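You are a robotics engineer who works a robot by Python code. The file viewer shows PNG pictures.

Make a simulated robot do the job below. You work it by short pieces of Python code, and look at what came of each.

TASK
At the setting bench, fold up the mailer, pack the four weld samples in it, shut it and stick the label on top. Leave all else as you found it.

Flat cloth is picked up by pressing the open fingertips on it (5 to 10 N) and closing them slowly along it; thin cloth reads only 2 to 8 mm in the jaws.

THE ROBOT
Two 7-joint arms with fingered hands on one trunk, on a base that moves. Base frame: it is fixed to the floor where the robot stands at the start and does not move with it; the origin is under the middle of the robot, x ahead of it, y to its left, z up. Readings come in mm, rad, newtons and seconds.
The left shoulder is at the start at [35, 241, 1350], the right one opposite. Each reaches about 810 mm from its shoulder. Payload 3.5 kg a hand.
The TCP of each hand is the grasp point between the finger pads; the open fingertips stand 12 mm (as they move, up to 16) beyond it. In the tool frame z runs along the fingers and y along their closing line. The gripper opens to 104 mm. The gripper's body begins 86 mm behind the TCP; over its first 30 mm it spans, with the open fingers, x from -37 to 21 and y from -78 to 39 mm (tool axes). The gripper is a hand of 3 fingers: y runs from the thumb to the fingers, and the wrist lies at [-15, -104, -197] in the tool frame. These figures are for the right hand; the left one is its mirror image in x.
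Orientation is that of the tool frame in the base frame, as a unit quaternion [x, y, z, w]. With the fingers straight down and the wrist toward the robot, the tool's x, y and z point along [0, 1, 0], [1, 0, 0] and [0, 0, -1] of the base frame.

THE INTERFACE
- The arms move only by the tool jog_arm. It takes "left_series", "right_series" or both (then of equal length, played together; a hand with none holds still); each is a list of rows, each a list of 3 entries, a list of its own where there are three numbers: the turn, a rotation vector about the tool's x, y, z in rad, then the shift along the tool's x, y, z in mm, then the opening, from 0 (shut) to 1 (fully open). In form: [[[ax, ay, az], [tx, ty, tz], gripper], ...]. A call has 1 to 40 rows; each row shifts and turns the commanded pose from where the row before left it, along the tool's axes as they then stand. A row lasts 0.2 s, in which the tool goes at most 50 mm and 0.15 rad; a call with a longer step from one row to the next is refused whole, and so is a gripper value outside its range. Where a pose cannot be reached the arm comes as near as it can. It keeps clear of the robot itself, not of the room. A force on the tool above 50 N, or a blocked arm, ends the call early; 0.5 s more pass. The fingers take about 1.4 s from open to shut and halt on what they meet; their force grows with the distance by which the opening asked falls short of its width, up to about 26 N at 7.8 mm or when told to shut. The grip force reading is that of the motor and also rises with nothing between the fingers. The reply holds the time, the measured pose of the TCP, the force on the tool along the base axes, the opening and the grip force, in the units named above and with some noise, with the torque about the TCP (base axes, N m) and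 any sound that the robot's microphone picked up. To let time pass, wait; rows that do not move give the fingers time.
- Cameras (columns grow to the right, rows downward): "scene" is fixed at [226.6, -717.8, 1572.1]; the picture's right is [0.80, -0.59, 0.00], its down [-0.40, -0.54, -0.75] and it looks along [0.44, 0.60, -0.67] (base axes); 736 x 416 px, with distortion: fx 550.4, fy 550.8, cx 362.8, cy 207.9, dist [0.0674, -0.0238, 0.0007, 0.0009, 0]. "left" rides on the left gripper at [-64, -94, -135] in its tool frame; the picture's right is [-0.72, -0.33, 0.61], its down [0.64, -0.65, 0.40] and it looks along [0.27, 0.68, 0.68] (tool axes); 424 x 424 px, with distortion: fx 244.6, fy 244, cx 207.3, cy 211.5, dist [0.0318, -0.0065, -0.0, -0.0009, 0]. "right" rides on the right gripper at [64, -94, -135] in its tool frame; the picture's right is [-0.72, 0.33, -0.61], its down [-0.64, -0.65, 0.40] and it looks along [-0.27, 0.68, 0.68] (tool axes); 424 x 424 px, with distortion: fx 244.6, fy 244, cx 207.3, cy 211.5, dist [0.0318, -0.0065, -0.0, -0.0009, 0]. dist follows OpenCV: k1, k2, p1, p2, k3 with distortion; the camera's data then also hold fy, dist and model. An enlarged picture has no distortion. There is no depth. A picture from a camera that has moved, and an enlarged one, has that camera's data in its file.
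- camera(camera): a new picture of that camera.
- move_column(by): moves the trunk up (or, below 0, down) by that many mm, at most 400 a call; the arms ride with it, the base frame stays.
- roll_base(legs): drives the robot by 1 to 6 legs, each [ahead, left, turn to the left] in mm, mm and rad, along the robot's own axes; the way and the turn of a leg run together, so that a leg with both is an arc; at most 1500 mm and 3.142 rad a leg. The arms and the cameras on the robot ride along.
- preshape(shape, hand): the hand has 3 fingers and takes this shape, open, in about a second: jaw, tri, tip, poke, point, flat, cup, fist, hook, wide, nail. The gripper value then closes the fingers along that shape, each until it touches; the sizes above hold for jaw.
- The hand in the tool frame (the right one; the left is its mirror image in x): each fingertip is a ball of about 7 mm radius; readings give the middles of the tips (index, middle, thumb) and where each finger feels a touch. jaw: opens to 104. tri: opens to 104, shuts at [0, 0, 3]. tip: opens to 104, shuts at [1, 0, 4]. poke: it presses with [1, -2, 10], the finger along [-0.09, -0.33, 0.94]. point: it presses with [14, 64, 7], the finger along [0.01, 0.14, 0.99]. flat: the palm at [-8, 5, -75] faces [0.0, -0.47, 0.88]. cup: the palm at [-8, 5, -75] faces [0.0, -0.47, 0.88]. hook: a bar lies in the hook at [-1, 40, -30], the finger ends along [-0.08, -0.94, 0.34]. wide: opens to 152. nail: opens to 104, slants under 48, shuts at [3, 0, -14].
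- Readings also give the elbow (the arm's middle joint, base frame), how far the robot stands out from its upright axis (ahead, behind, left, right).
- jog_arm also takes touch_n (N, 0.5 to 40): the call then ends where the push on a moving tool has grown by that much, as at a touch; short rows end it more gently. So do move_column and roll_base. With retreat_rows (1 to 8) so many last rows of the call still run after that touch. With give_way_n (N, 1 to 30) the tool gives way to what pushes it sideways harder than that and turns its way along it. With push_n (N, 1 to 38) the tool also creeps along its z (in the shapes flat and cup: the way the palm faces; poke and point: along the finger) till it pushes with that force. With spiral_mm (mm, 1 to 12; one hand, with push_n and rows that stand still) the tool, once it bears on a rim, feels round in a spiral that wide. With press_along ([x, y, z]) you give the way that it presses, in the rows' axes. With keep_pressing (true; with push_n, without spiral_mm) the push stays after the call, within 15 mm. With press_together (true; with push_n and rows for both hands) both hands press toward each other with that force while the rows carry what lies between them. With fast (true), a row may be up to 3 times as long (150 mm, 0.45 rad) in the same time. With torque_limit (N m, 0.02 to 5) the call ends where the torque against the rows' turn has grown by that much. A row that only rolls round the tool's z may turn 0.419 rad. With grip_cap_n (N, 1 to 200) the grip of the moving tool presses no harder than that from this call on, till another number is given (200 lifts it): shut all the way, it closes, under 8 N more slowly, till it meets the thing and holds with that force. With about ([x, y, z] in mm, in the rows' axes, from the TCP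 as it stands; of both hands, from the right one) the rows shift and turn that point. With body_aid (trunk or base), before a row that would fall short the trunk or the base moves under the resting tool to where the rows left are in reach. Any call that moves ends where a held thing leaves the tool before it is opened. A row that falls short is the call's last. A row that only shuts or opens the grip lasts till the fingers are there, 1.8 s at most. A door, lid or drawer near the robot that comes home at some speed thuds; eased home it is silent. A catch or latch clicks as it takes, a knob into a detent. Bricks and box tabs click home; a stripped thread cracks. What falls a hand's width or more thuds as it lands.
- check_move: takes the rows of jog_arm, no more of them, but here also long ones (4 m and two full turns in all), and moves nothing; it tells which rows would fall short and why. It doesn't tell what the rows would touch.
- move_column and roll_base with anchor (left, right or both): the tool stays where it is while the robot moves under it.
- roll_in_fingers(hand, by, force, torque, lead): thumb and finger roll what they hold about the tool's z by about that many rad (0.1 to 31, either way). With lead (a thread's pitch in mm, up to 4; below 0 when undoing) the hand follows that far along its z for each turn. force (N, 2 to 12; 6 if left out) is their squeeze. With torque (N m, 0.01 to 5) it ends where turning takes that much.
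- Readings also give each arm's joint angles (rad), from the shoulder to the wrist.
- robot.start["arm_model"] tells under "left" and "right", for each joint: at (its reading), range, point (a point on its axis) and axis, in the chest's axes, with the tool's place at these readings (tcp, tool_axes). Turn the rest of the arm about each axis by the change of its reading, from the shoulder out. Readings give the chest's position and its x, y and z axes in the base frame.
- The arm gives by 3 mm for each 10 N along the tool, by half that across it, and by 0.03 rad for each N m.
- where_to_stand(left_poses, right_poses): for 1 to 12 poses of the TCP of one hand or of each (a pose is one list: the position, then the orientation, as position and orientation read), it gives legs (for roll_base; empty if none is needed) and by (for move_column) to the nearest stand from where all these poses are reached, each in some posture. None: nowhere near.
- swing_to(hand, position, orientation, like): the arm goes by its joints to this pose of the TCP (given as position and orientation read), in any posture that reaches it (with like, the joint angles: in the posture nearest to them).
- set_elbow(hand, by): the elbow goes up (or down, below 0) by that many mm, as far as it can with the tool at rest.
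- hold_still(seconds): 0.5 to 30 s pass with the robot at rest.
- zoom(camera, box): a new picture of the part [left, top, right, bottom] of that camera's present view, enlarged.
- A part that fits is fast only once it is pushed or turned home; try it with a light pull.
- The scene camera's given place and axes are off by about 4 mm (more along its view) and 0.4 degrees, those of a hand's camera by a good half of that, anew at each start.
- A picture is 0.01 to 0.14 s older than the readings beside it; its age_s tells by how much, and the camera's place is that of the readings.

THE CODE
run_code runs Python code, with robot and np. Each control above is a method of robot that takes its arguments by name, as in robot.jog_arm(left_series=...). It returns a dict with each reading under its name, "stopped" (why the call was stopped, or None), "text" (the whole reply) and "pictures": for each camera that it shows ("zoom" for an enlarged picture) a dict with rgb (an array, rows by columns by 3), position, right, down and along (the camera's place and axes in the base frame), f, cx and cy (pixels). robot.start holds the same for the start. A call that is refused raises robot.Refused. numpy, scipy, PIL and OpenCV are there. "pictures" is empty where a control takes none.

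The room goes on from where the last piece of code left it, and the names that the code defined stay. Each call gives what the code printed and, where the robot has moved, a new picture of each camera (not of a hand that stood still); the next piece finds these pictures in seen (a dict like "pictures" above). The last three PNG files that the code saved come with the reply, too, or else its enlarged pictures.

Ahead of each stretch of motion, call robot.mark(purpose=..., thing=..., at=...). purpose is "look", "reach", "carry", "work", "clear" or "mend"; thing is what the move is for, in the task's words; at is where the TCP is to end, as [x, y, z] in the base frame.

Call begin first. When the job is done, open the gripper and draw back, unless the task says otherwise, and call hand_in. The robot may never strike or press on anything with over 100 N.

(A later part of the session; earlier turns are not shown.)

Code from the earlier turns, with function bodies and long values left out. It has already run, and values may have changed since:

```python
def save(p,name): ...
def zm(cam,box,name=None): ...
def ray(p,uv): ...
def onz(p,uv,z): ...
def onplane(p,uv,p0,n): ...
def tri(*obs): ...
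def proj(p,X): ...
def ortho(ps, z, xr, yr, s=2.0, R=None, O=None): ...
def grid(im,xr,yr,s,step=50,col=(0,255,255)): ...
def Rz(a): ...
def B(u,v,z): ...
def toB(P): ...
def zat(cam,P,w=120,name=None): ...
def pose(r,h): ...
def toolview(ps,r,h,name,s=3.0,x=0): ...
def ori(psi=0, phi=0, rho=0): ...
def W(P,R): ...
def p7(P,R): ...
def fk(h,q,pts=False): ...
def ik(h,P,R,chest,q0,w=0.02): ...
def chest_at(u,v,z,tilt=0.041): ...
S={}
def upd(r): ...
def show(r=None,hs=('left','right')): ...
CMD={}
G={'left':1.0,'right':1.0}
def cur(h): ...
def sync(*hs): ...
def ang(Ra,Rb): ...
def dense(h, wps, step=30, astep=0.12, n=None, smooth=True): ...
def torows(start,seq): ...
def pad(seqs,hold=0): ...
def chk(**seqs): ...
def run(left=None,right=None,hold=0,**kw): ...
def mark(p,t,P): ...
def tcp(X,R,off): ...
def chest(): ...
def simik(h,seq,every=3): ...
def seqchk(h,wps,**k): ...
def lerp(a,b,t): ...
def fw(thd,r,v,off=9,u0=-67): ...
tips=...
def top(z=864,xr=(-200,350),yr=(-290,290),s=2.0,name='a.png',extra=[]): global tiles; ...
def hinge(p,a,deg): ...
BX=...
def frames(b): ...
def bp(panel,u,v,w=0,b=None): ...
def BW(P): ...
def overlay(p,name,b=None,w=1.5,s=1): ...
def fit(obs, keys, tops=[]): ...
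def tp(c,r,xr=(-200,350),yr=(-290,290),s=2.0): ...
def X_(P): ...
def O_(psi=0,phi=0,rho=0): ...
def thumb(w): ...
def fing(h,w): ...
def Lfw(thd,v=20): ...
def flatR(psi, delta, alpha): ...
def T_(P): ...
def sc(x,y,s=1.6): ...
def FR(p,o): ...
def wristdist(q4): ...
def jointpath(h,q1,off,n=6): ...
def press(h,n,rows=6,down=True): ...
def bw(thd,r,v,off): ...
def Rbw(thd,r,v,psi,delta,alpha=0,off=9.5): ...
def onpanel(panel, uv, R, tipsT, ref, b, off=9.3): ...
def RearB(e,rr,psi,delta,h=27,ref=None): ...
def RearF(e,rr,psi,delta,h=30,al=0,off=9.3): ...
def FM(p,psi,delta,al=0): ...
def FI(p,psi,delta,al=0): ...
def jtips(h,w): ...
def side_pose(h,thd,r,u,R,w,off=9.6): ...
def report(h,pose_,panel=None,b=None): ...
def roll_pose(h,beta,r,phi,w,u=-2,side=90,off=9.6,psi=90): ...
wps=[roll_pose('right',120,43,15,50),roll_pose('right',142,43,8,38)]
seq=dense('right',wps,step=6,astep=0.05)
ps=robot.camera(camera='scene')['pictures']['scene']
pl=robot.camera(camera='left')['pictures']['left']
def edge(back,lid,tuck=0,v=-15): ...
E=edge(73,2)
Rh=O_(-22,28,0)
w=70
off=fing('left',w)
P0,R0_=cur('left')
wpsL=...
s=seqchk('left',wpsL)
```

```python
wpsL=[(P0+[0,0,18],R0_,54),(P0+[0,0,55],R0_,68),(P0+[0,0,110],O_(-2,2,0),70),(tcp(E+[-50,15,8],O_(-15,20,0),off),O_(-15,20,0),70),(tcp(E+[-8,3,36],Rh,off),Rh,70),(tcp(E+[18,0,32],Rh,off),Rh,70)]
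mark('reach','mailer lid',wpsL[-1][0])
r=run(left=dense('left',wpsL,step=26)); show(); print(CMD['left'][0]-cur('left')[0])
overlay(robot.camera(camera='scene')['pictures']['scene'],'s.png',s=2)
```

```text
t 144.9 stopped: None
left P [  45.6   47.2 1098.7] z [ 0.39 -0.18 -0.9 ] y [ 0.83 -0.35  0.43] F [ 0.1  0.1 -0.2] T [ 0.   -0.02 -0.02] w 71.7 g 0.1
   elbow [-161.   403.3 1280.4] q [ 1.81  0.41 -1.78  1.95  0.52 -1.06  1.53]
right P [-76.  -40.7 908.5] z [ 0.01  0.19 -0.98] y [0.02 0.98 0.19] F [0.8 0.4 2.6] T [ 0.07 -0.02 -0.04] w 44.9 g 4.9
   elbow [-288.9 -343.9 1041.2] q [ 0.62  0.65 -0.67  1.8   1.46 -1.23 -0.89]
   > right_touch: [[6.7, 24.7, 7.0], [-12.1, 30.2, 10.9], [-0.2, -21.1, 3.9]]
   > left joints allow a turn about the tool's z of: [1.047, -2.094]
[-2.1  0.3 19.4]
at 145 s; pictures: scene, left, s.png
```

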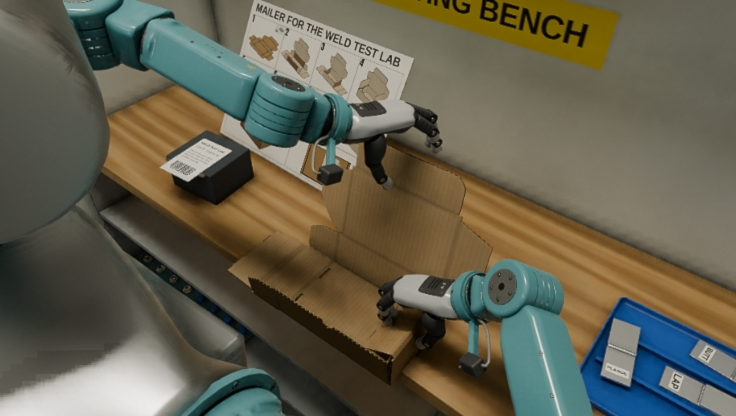

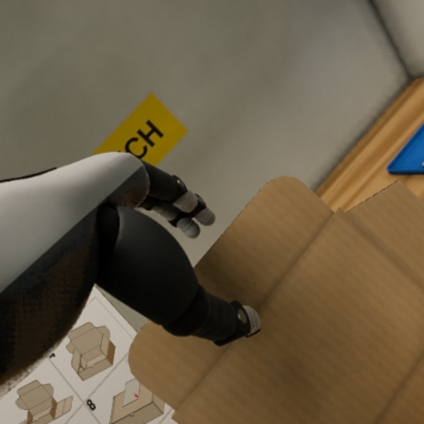

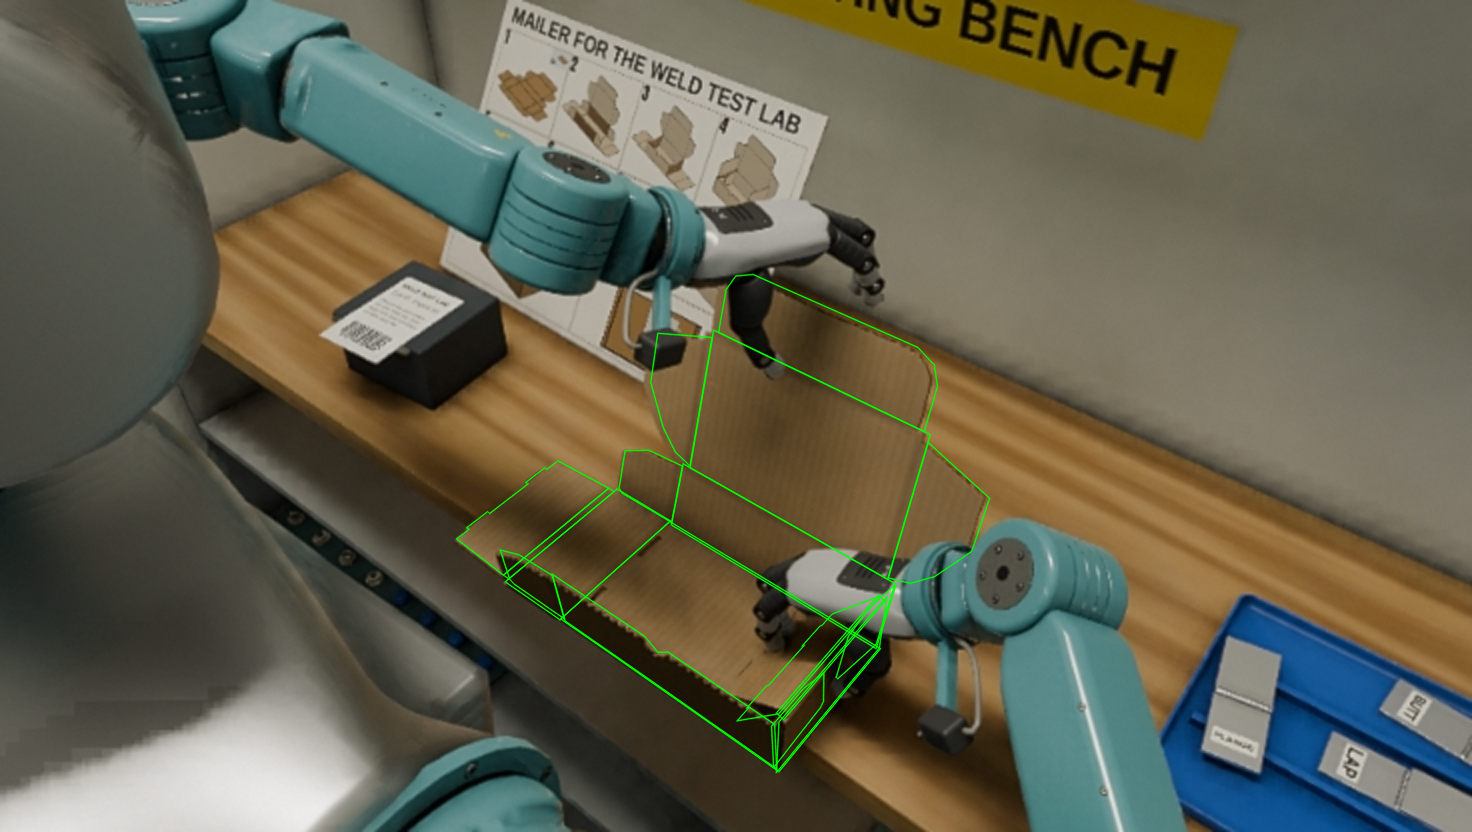

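```python
sync('left')
wpsL=[(tcp(E+[18,0,-14],Rh,off),Rh,70),(tcp(edge(78,3)+[14,0,-19],Rh,off),Rh,70),(tcp(edge(87,6)+[14,0,-19],Rh,off),Rh,70)]
mark('work','mailer back wall',wpsL[-1][0])
r=run(left=dense('left',wpsL,step=10),hold=2); show()
BX.update(back=87,lid=6,topR=35,inR=83)
overlay(robot.camera(camera='scene')['pictures']['scene'],'s.png',s=2)
overlay(robot.camera(camera='right')['pictures']['right'],'r.png',s=2)
```

```text
t 147.8 stopped: None
left P [ -31.4   47.2 1074. ] z [ 0.43 -0.18 -0.88] y [ 0.81 -0.34  0.47] F [ 0.9 -0.3 -0.1] T [0.04 0.02 0.02] w 70.2 g 0.0
   elbow [-160.3  404.3 1253.4] q [ 1.72  0.41 -1.81  2.23  0.31 -1.35  1.68]
right P [-76.5 -40.7 908.7] z [ 0.01  0.19 -0.98] y [0.02 0.98 0.19] F [-1.1 -0.6  3.7] T [0.04 0.02 0.05] w 43.4 g 4.9
   elbow [-288.3 -342.5 1039.1] q [ 0.62  0.65 -0.68  1.8   1.46 -1.23 -0.89]
   > left_mean force: [1.16, 0.25, 0.33]
   > left_touch: [[-9.9, 40.1, -20.3], -, -]
   > right_mean force: [-1.41, -1.3, 4.38]
   > right_touch: [[5.8, 25.2, 7.8], [-15.2, 27.9, 10.7], [0.9, -20.8, 2.7]]
   > left joints allow a turn about the tool's z of: [6.283, -1.571]
at 148 s; pictures: scene, left, s.png, r.png
```

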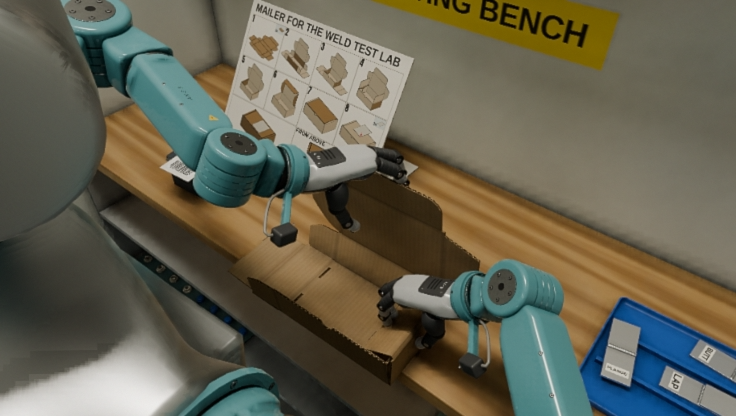

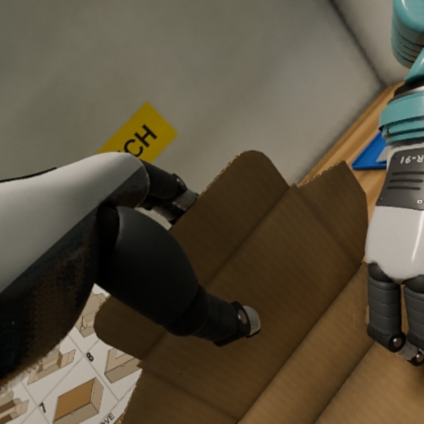

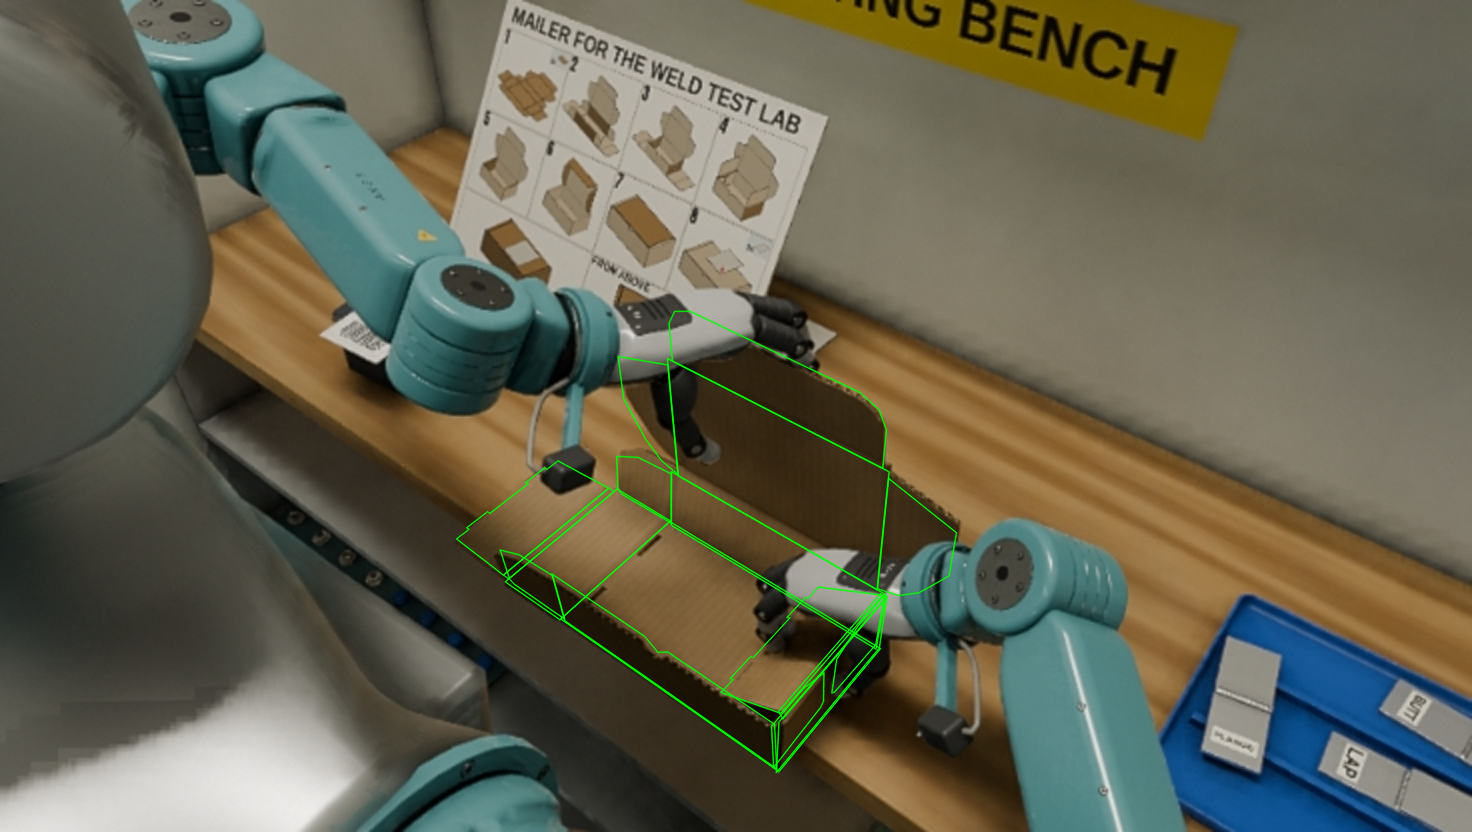

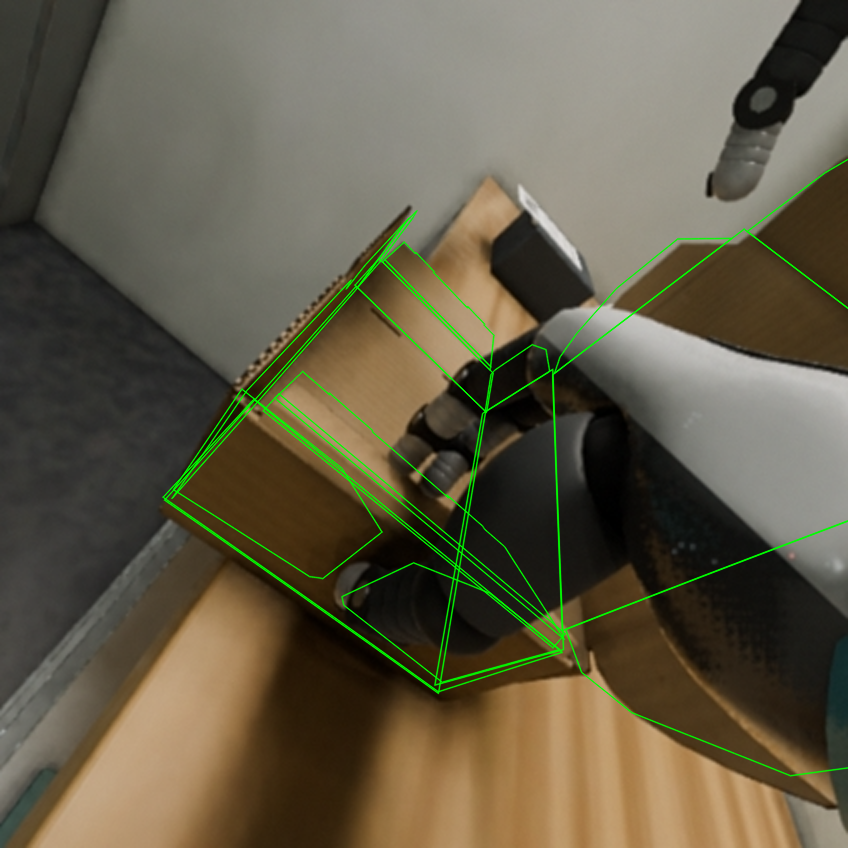

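```python
z1=zat('scene',BW(bp('floor',30,130,30))[0],w=130); overlay(z1,'z1.png')
z2=zm('right',[200,270,320,390]); overlay(z2,'z2.png',s=2)
z3=zm('left',[224,150,424,350]); overlay(z3,'z3.png',s=2)
```

```text
at 148 s; pictures: z1.png, z2.png, z3.png
```

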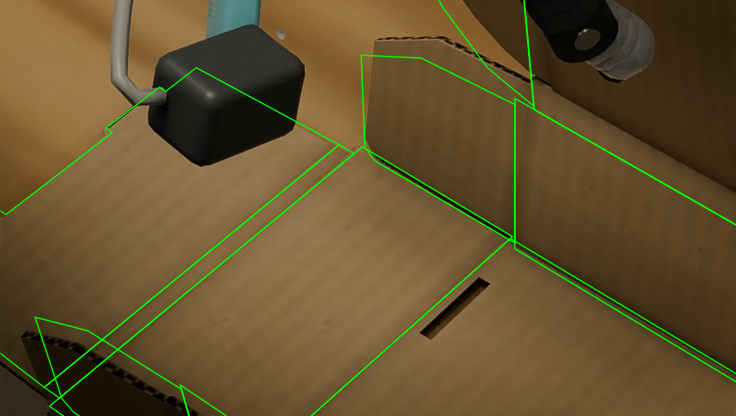

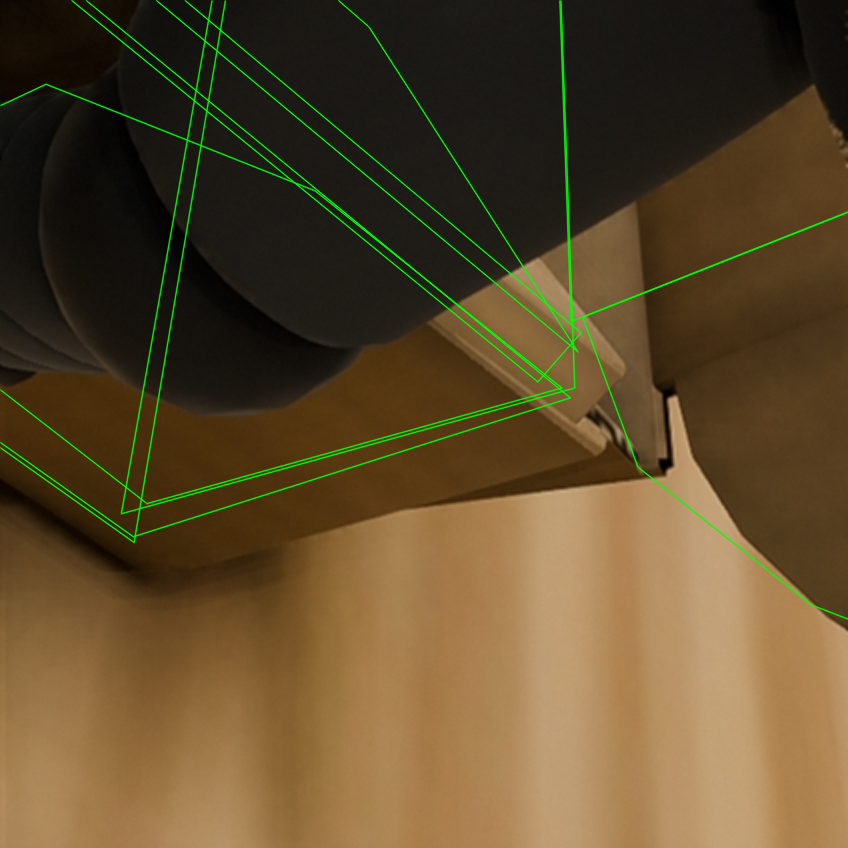

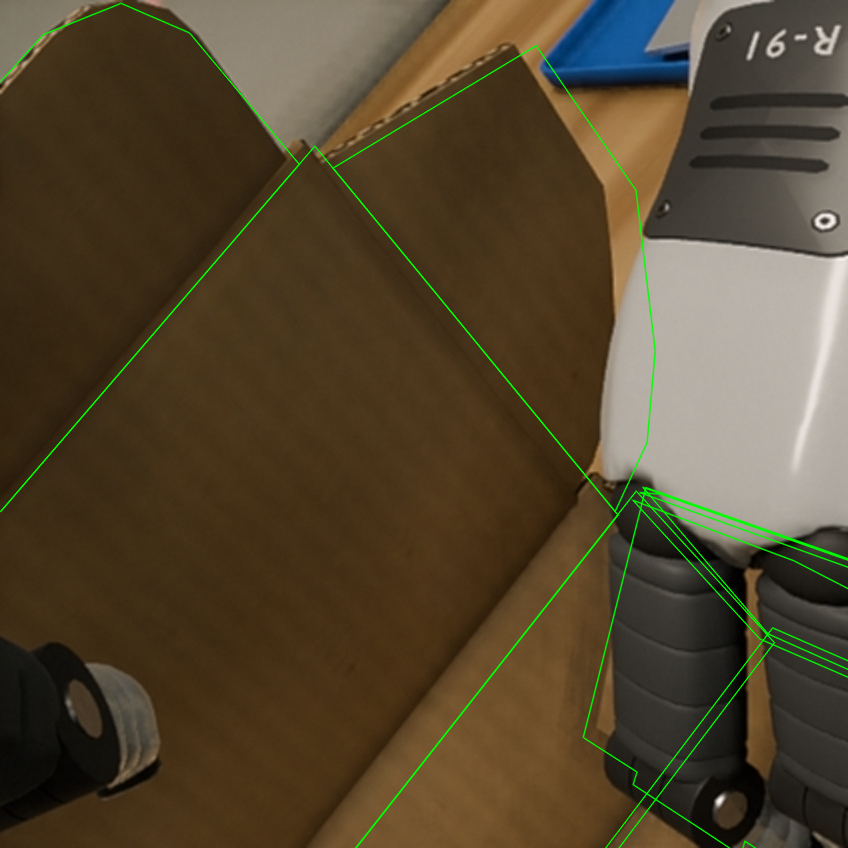

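```python
obs=[(z1,(376,40),'earBL',(112,167,1.5)),(z1,(441,39),'earBL',(125,142,1.5)),(z1,(487,279),'floor',(49,103.5,1.5)),
     (z3,sc(578,490,2),'lid',(130,-97.5,1.5)),(z3,sc(300,146,2),'lid',(259.5,-97.5,1.5)),(z3,sc(512,47,2),'wingR',(234,-151,1.5))]
fit(obs,['back','lid','wingR'])
b0=dict(BX); fit(obs,['back','lid','wingR','pitch']); BX.update(b0)
```

```text
{'back': 76.7, 'lid': 18.0, 'wingR': -0.8} rms 1.02 max 2.74
{'back': 75.6, 'lid': 18.2, 'wingR': -1.3, 'pitch': 1.8} rms 0.66 max 1.67
at 148 s; pictures: none, as the robot has not moved
```

```python
PL,RL_=CMD['left']; PR,RR_=CMD['right']
print(CMD['right'][0],cur('right')[0],G['right']*104)
mark('work','mailer back wall',PL+[-20,0,-14])
sl=dense('left',[(PL+[0,0,-6],RL_,70)],n=4); sr=dense('right',[(PR+[0,1,12],RR_,47)],n=4)
sl+=[(PL+np.array([-20*k/5,0,-6-8*k/5]),RL_,70/104) for k in range(1,6)]
r=run(left=sl,right=sr,hold=2); show()
z1=zat('scene',BW(bp('floor',30,130,30))[0],w=130); overlay(z1,'z1.png')
z2=zm('right',[200,270,320,390]); overlay(z2,'z2.png',s=1)
```

```text
[-76.7 -38.6 908.7] [-76.5 -40.7 908.7] 38.0
t 151.0 stopped: None
left P [ -50.9   45.4 1060.8] z [ 0.44 -0.18 -0.88] y [ 0.81 -0.34  0.47] F [-0.3  0.1 -0.4] T [ 0.01 -0.01  0.  ] w 71.0 g 0.1
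   elbow [-155.3  399.1 1248.1] q [ 1.68  0.39 -1.84  2.29  0.26 -1.41  1.72]
right P [-75.1 -38.1 920.6] z [ 0.01  0.19 -0.98] y [0.02 0.98 0.19] F [-0.5  0.6  1.2] T [0.04 0.02 0.02] w 46.8 g 0.1
   elbow [-286.2 -345.5 1047.4] q [ 0.63  0.65 -0.67  1.81  1.46 -1.24 -0.87]
   > left_mean force: [0.38, 0.23, 0.27]
   > right_mean force: [-0.17, -0.67, 0.59]
   > right_touch: [[5.8, 26.3, 9.5], [-11.2, 30.8, 10.2], [0.8, -20.1, 2.4]]
   > left joints allow a turn about the tool's z of: [6.283, -1.396]
   > right joints allow a turn about the tool's z of: [2.269, -1.92]
at 151 s; pictures: scene, right, left, z1.png, z2.png
```

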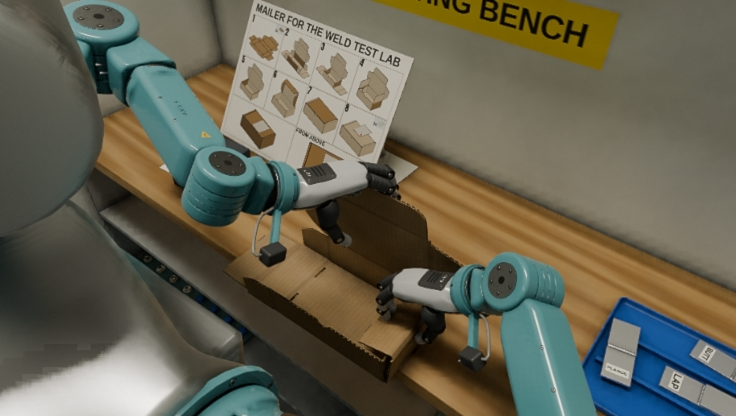

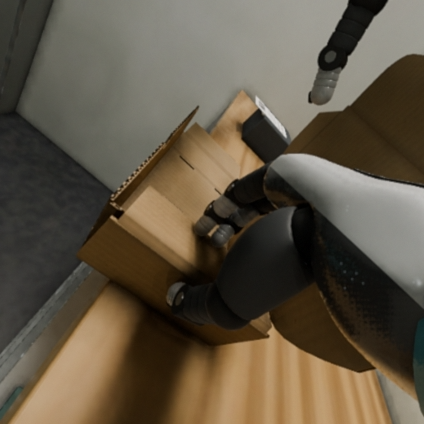

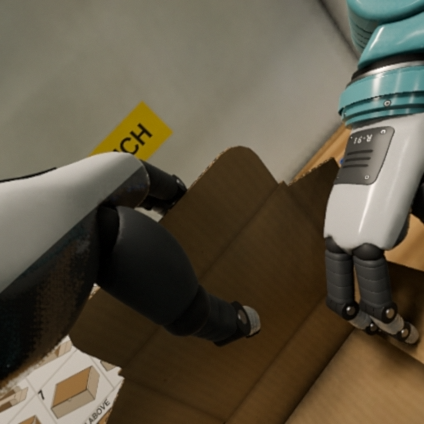

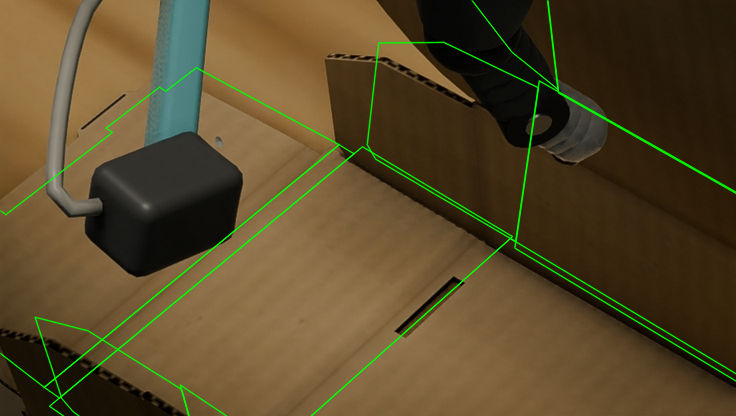

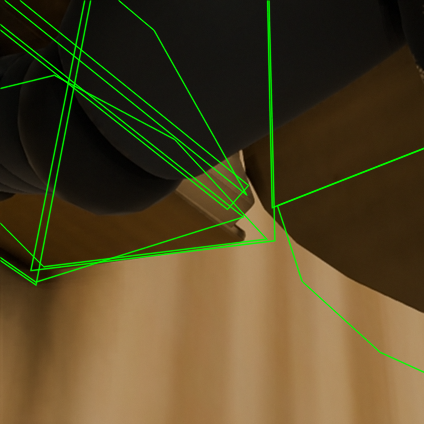

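```python
zs=zm('scene',[210,210,460,400],'zs.png')
zr=zm('right',[60,90,300,360],'zr.png')
zl=zm('left',[200,130,424,424],'zl.png')
print(zs['rgb'].shape,zr['rgb'].shape,zl['rgb'].shape)
```

```text
(416, 736, 3) (424, 424, 3) (424, 424, 3)
at 151 s; pictures: zs.png, zr.png, zl.png
```

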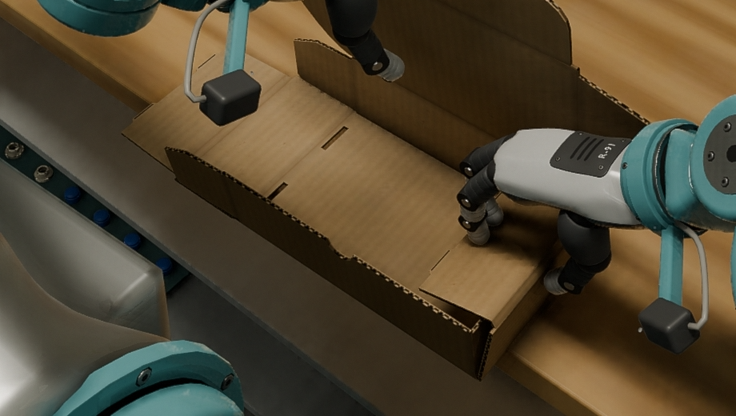

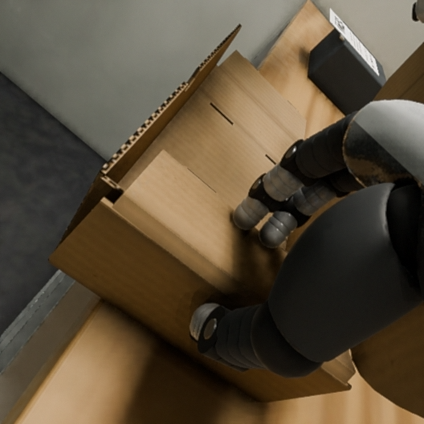

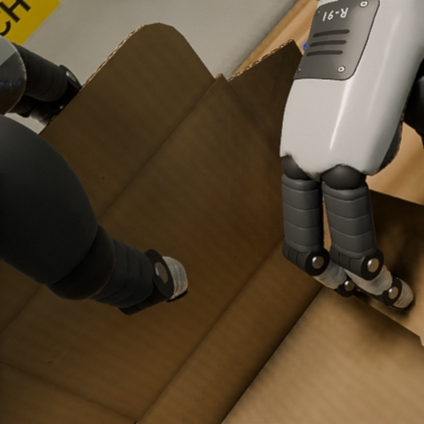

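```python
obs=[(zs,(121,132),'inL',(-61,238.5,0)),(zs,(346,127),'floor',(49,101.5,1.5)),(zs,(323,149),'floor',(21,101.5,1.5)),
(zs,(295,40),'earBL',(112,167,0)),(zs,(317,40),'earBL',(125,142,0)),(zs,(166,148),'earFL',(-112,167,0)),(zs,(181,149),'earFL',(-125,142,0)),
(zs,(476,330),'front',(-129.5,-105,0)),(zs,(480,379),'sideR',(-68,-108,-1)),(zs,(346,258),'front',(-119,0,0)),(zs,(491,333),'sideR',(-68,-171,0)),(zs,(420,288),'inR',(-61,-238.5,-1.5)),(zs,(577,70),'lid',(259.5,-97.5,0)),
(zr,(50,262),'sideR',(-68,-108,-1.5)),(zr,(266,402),'sideR',(68,-108,-1.5)),(zr,(104,198),'sideR',(-68,-171,0)),(zr,(351,388),'sideR',(68,-171,-1.5)),(zr,(163,150),'inR',(-61,-238.5,-1.5)),(zr,(103,172),'front',(-129.5,-105,0)),(zr,(240,25),'earFL',(-112,167,0)),
(zl,(221,74),'lid',(259.5,-97.5,1.5))]
fit(obs,['u','v','z','yaw','pitch','roll','front','back','lid','sideR','topR','inR'])
overlay(zs,'zs.png',s=2); overlay(zr,'zr.png',s=2); overlay(zl,'zl.png',s=2)
```

```text
{'u': -72.5, 'v': 58.0, 'z': 862.6, 'yaw': 0.6, 'pitch': 0.0, 'roll': -0.0, 'front': 82.8, 'back': 90.4, 'lid': 10.6, 'sideR': 82.8, 'topR': 55.4, 'inR': 63.0} rms 1.04 max 3.22
at 151 s; pictures: zs.png, zr.png, zl.png
```

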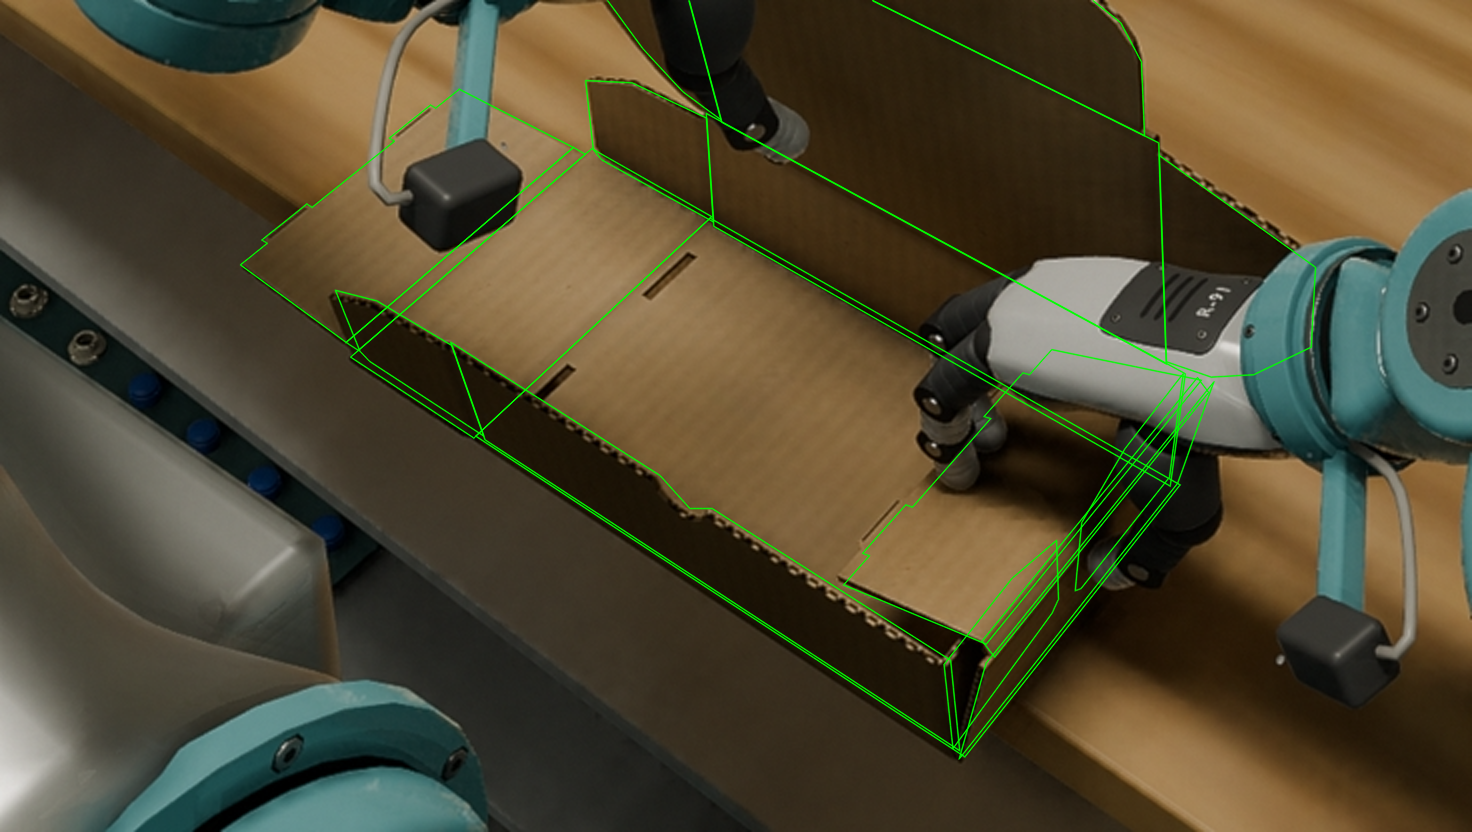

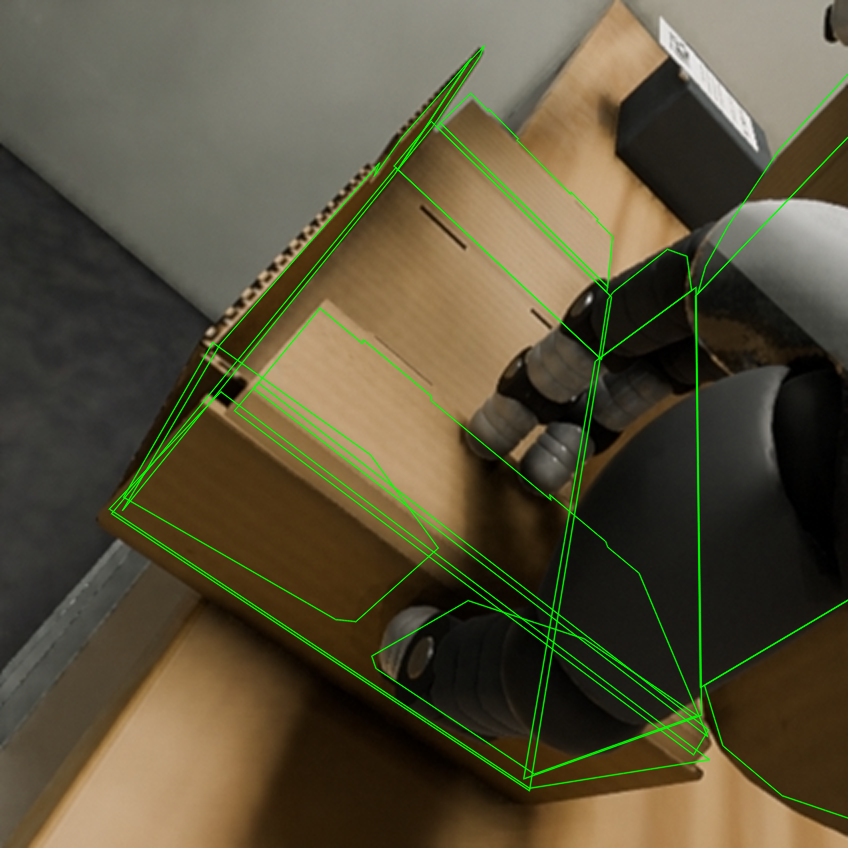

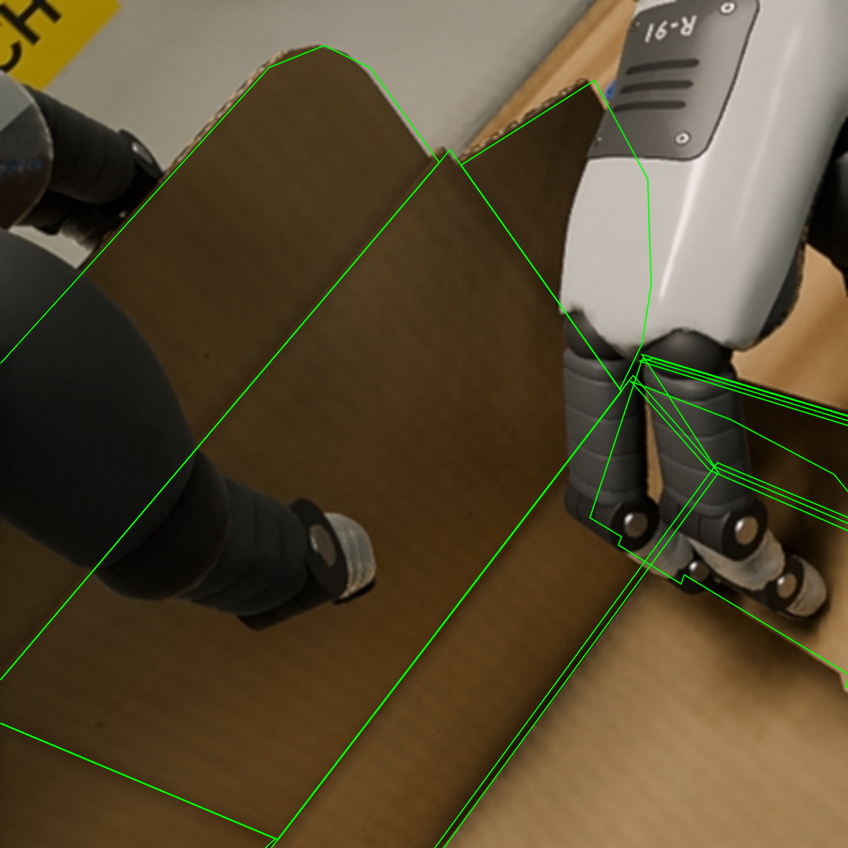

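```python
BX.update(z=861.4,pitch=0,roll=0)
vb=BX['v']; BX['v']=vb-2
sync('right')
wps=[roll_pose('right',122,43,11,48,side=88),roll_pose('right',145,43,6,36,side=88),roll_pose('right',165,43,2,22,side=89)]
BX['v']=vb
for p in wps: report('right',p)
mark('work','mailer right side wall',wps[-1][0])
r=run(right=dense('right',wps,step=5,astep=0.04),hold=2,touch_n=14); show()
zs=zm('scene',[210,210,460,400],'zs.png'); zr=zm('right',[60,90,300,360],'zr.png')
```

```text
ix [-10.4 -64.1  50.3] mid [  6.3 -62.8  50.3] th [  -4.4 -125.1   39.6] mcp [ -4.4 -78.9 124.6] cam [ -68.4 -212.6  162.8] wr [  10.6 -234.3  221.8]
ix [-10.4 -72.4  35. ] mid [  6.3 -71.1  34.9] th [  -4.4 -122.2   30.9] mcp [ -4.4 -74.7 110.9] cam [ -68.4 -204.6  160.6] wr [  10.6 -221.   221.2]
ix [-10.4 -83.6  24.7] mid [  6.3 -82.3  24.5] th [  -4.4 -119.5   24.6] mcp [ -4.4 -73.5 100.9] cam [ -68.4 -199.7  159.5] wr [  10.6 -211.8  221.1]
STOPPED stopped in row 7 (right hand): the force on the tool changed by as much as was asked; the commanded pose now lies on the row's line, as far along as the tool got
t 153.0 stopped: stopped in row 7 (right hand): the force on the tool changed by as much as was asked; the commanded pose now lies on the row's line, as far along as the tool got
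left P [ -51.3   45.4 1060.9] z [ 0.44 -0.18 -0.88] y [ 0.81 -0.34  0.47] F [ 0.2 -0.3  0.3] T [-0.02  0.01 -0.01] w 71.6 g 0.0
   elbow [-155.3  399.1 1248.1] q [ 1.68  0.39 -1.84  2.29  0.26 -1.41  1.72]
right P [-75.8 -37.2 903.4] z [ 0.    0.11 -0.99] y [-0.01  0.99  0.11] F [ 0.5 -0.4  3.6] T [ 0.11 -0.01  0.  ] w 42.1 g 5.0
   elbow [-276.1 -332.1 1044. ] q [ 0.67  0.62 -0.73  1.77  1.4  -1.27 -0.86]
   > left_touch: [[-10.2, 39.4, -31.5], -, -]
   > right_touch: [[6.2, 24.4, 7.0], [-10.5, 29.5, 10.7], [0.8, -18.7, 2.7]]
   > right joints allow a turn about the tool's z of: [2.269, -1.745]
   > stopped in row 7 (right hand): the force on the tool changed by as much as was asked; the commanded pose now lies on the row's line, as far along as the tool got
at 153 s; pictures: scene, right, zs.png, zr.png
```

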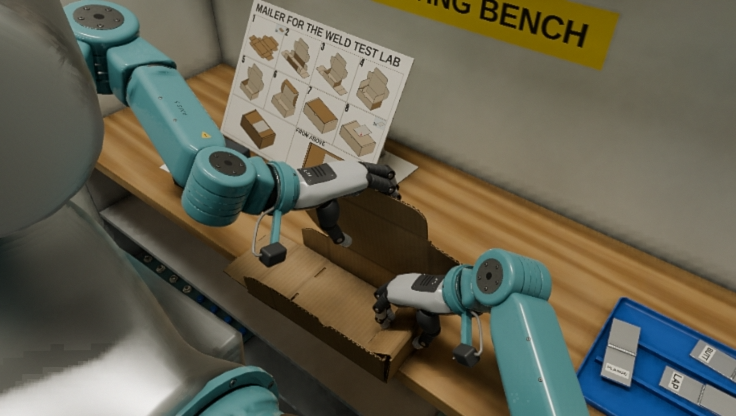

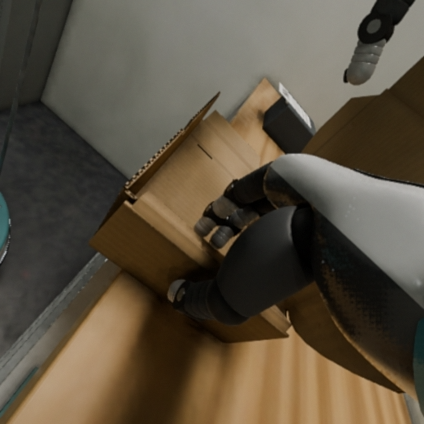

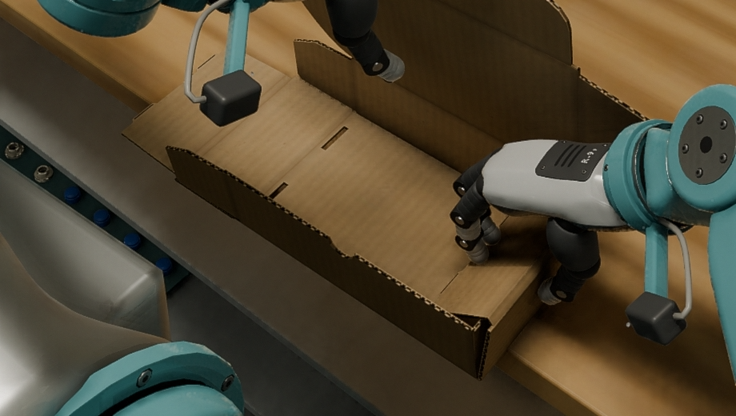

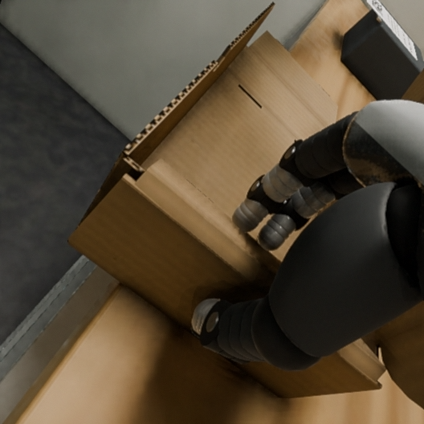

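```python
z1=zm('scene',[350,310,420,390],'z1.png'); z2=zm('right',[105,165,175,235],'z2.png'); z3=zm('right',[240,290,310,360],'z3.png')
report('right',(*cur('right'),42)); print(G['right']*104)
```

```text
ix [-10.3 -67.6  41.2] mid [  6.4 -66.3  41.2] th [  -4.2 -123.3   36.3] mcp [ -4.5 -73.3 116.9] cam [ -68.4 -203.6  165.6] wr [  10.5 -220.3  226.3]
22.0
at 153 s; pictures: z1.png, z2.png, z3.png
```

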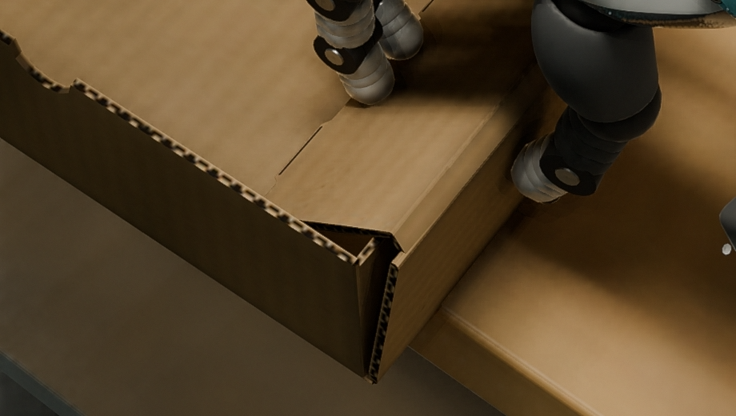

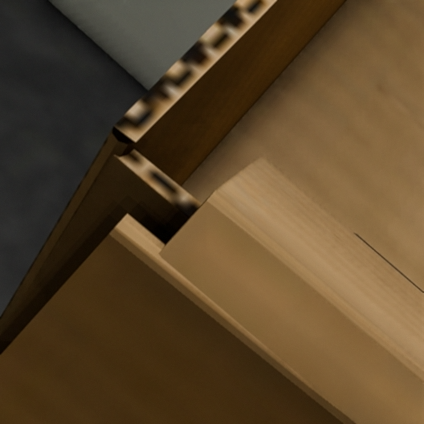

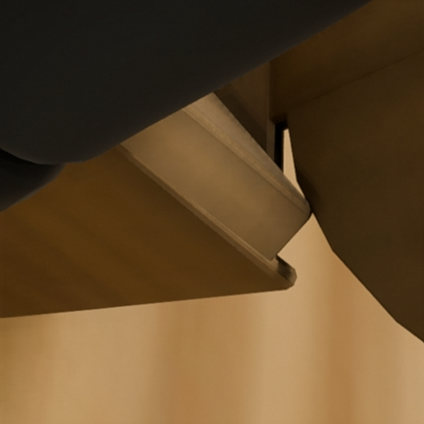

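```python
G['right']=41/104
obs=[(zs,(121,132),'inL',(-61,238.5,0)),(zs,(346,127),'floor',(49,101.5,1.5)),(zs,(323,149),'floor',(21,101.5,1.5)),
(zs,(295,40),'earBL',(112,167,0)),(zs,(317,40),'earBL',(125,142,0)),(zs,(166,148),'earFL',(-112,167,0)),(zs,(181,149),'earFL',(-125,142,0)),
(z1,(354,261),'front',(-129.5,-105,0)),(z1,(372,380),'sideR',(-68,-108,0)),(z1,(395,265),'sideR',(-68,-171,0)),(z1,(391,234),'topR',(-64,-177.5,-1.5)),(z1,(78,83),'front',(-129.5,-11,0)),(z1,(322,124),'inR',(-23,-241.5,-1.5)),(z1,(280,173),'inR',(-47,-241.5,-1.5)),(zs,(577,70),'lid',(259.5,-97.5,0))]
fit(obs,['u','v','yaw','front','back','lid','sideR','topR','inR'])
overlay(z1,'z1.png',s=2)
def pinch_pose(h,f,t,u=-2):
    # f,t: (|v|,height) of the finger tips' and the thumb tip's middles in the box frame
    s=-1 if h=='right' else 1
    d=np.array([t[0]-f[0],f[1]-t[1]]); L=np.hypot(*d); w=L-14.6
    phi=np.degrees(np.arctan2(d[1],d[0])+np.arcsin(1.3/L))
    R=O_(-s*90,phi,0); ix,mi,tb=jtips(h,w); m=(ix+mi)/2
    return (X_([u,s*f[0],861.4+f[1]])-R@m,R,w)
for f,t in [((63,74),(124,51)),((58.6,60.4),(116.5,48))]:
    p=pinch_pose('right',f,t); print(p[0],p[2]); report('right',p)
report('right',(*cur('right'),42))
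```

```text
{'u': -72.3, 'v': 59.0, 'yaw': 0.5, 'front': 83.0, 'back': 90.0, 'lid': 11.5, 'sideR': 85.1, 'topR': 48.2, 'inR': 86.8} rms 0.91 max 2.88
[-75.8 -35.4 927. ] 50.59202405202648
ix [-10.3 -63.6  73.9] mid [  6.4 -62.4  74.1] th [  -4.3 -124.    51. ] mcp [ -4.3 -93.3 143.6] cam [ -68.3 -231.8  156.1] wr [  10.7 -264.1  209.9]
[-75.9 -29.  918.8] 44.6129208872523
ix [-10.4 -59.3  60.3] mid [  6.3 -57.9  60.5] th [  -4.3 -116.5   48. ] mcp [ -4.3 -75.4 134.4] cam [ -68.3 -210.6  167.1] wr [  10.7 -234.6  225.1]
ix [-10.5 -68.7  41.2] mid [  6.2 -67.3  41.2] th [  -4.2 -124.4   36.3] mcp [ -4.6 -74.4 116.9] cam [ -68.2 -204.8  165.6] wr [  10.7 -221.3  226.3]
at 153 s; pictures: z1.png
```

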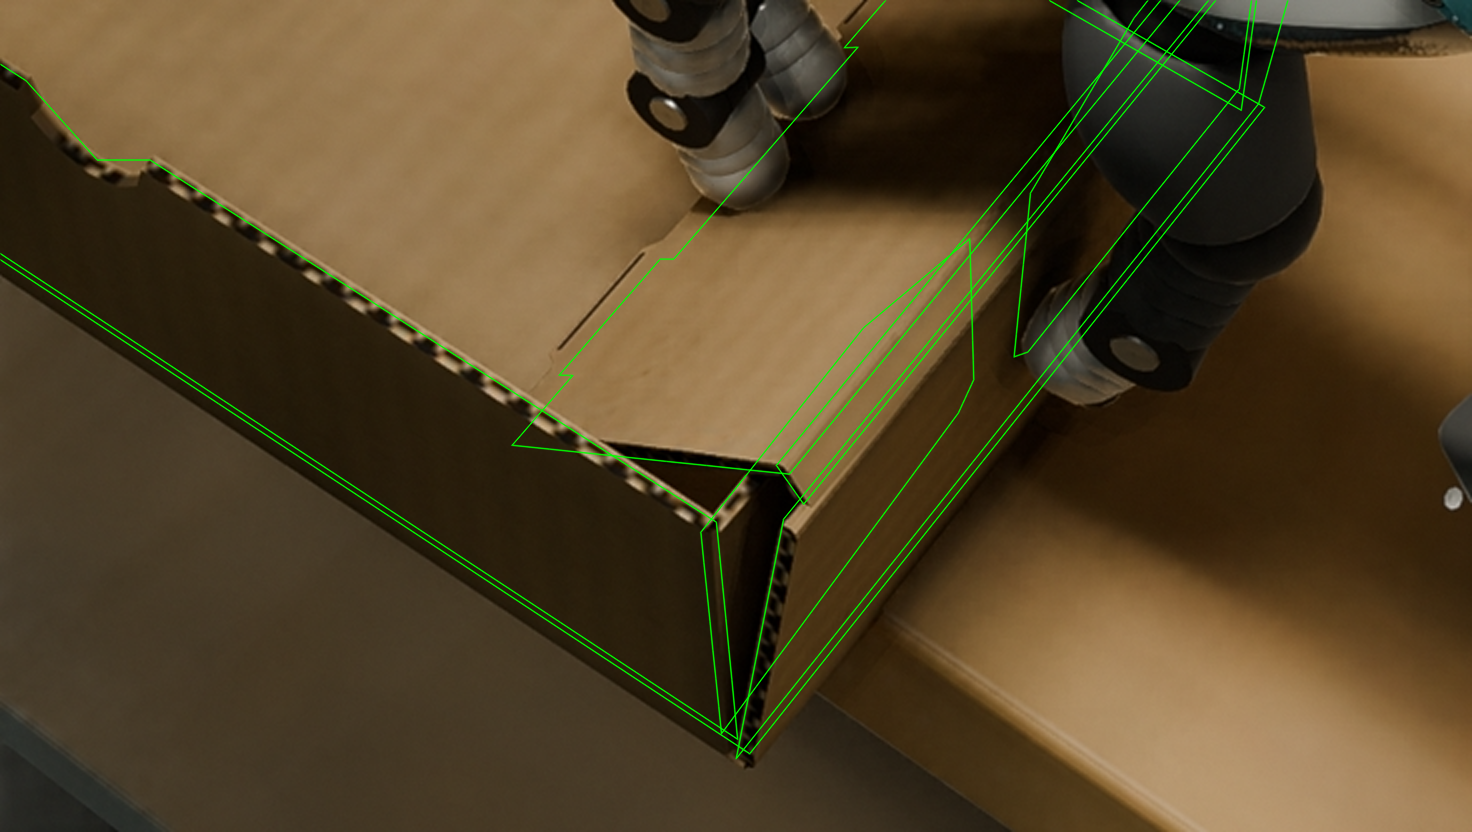

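```python
def inbox(P): return (np.linalg.inv(frames(BX)['floor'])@np.r_[np.array(P,float),1])[:3]
def tipsbox(h):
    P,R=cur(h); r=S['r']
    print(h,'tips tool',r[h+'_fingertips'],' box',[np.round(inbox(t),1).tolist() for t in tips(h)])
    T=r.get(h+'_touch')
    if T: print('   touch box',[None if (t is None or isinstance(t,str)) else np.round(inbox(P+R@np.array(t)),1).tolist() for t in T])
tipsbox('right'); print(jtips('right',42.1))
```

```text
right tips tool [[5.1, 27.7, 2.7], [-11.0, 29.8, 3.1], [0.9, -24.9, 2.9]]  box [[-9.6, -68.4, 42.4], [6.5, -66.2, 42.2], [-5.1, -120.6, 36.4]]
   touch box [[-10.6, -71.2, 37.7], [6.1, -65.7, 34.7], [-5.1, -114.5, 37.2]]
(array([ 6. , 27.4,  3.8]), array([-10.7,  28.6,   4. ]), array([  0. , -28.6,   2.6]))
at 153 s; pictures: none, as the robot has not moved
```

```python
sync('right')
wps=[pinch_pose('right',(65,58),(123,44)),pinch_pose('right',(63,73),(121,52)),pinch_pose('right',(60,68),(118,52)),pinch_pose('right',(59,60),(115.5,49))]
mark('mend','mailer right side wall',wps[-1][0])
r=run(right=dense('right',wps,step=6,astep=0.05),hold=2); show(); tipsbox('right')
z1=zm('scene',[350,310,420,390]); overlay(z1,'z1.png',s=2); z2=zm('right',[60,90,300,360],'z2.png')
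```

```text
t 155.7 stopped: None
left P [ -50.9   45.3 1060.8] z [ 0.44 -0.18 -0.88] y [ 0.81 -0.34  0.47] F [-0.8  0.7 -0.4] T [-0.03  0.03 -0.01] w 71.6 g 0.0
   elbow [-155.3  399.1 1248.1] q [ 1.68  0.39 -1.84  2.28  0.26 -1.41  1.72]
right P [-75.4 -28.5 917. ] z [-0.01  0.22 -0.98] y [-0.    0.98  0.22] F [ 0.7 -0.4  2.3] T [ 0.01  0.02 -0.01] w 41.0 g 1.6
   elbow [-284.7 -336.3 1043.4] q [ 0.64  0.62 -0.68  1.78  1.49 -1.24 -0.9 ]
   > left_mean force: [0.26, 0.19, 0.05]
   > right_mean force: [0.25, -0.48, 1.63]
   > right_touch: [[6.6, 22.3, 9.1], [-12.5, 26.6, 11.4], [-0.2, -20.0, 3.4]]
   > right joints allow a turn about the tool's z of: [2.269, -1.92]
right tips tool [[6.4, 27.1, 4.5], [-11.4, 28.7, 5.0], [1.0, -25.6, 3.3]]  box [[-10.2, -60.0, 57.1], [7.6, -58.4, 56.8], [-5.1, -111.8, 46.9]]
   touch box [[-10.4, -63.7, 51.6], [8.7, -59.1, 50.1], [-3.8, -106.3, 48.0]]
at 156 s; pictures: scene, right, z1.png, z2.png
```

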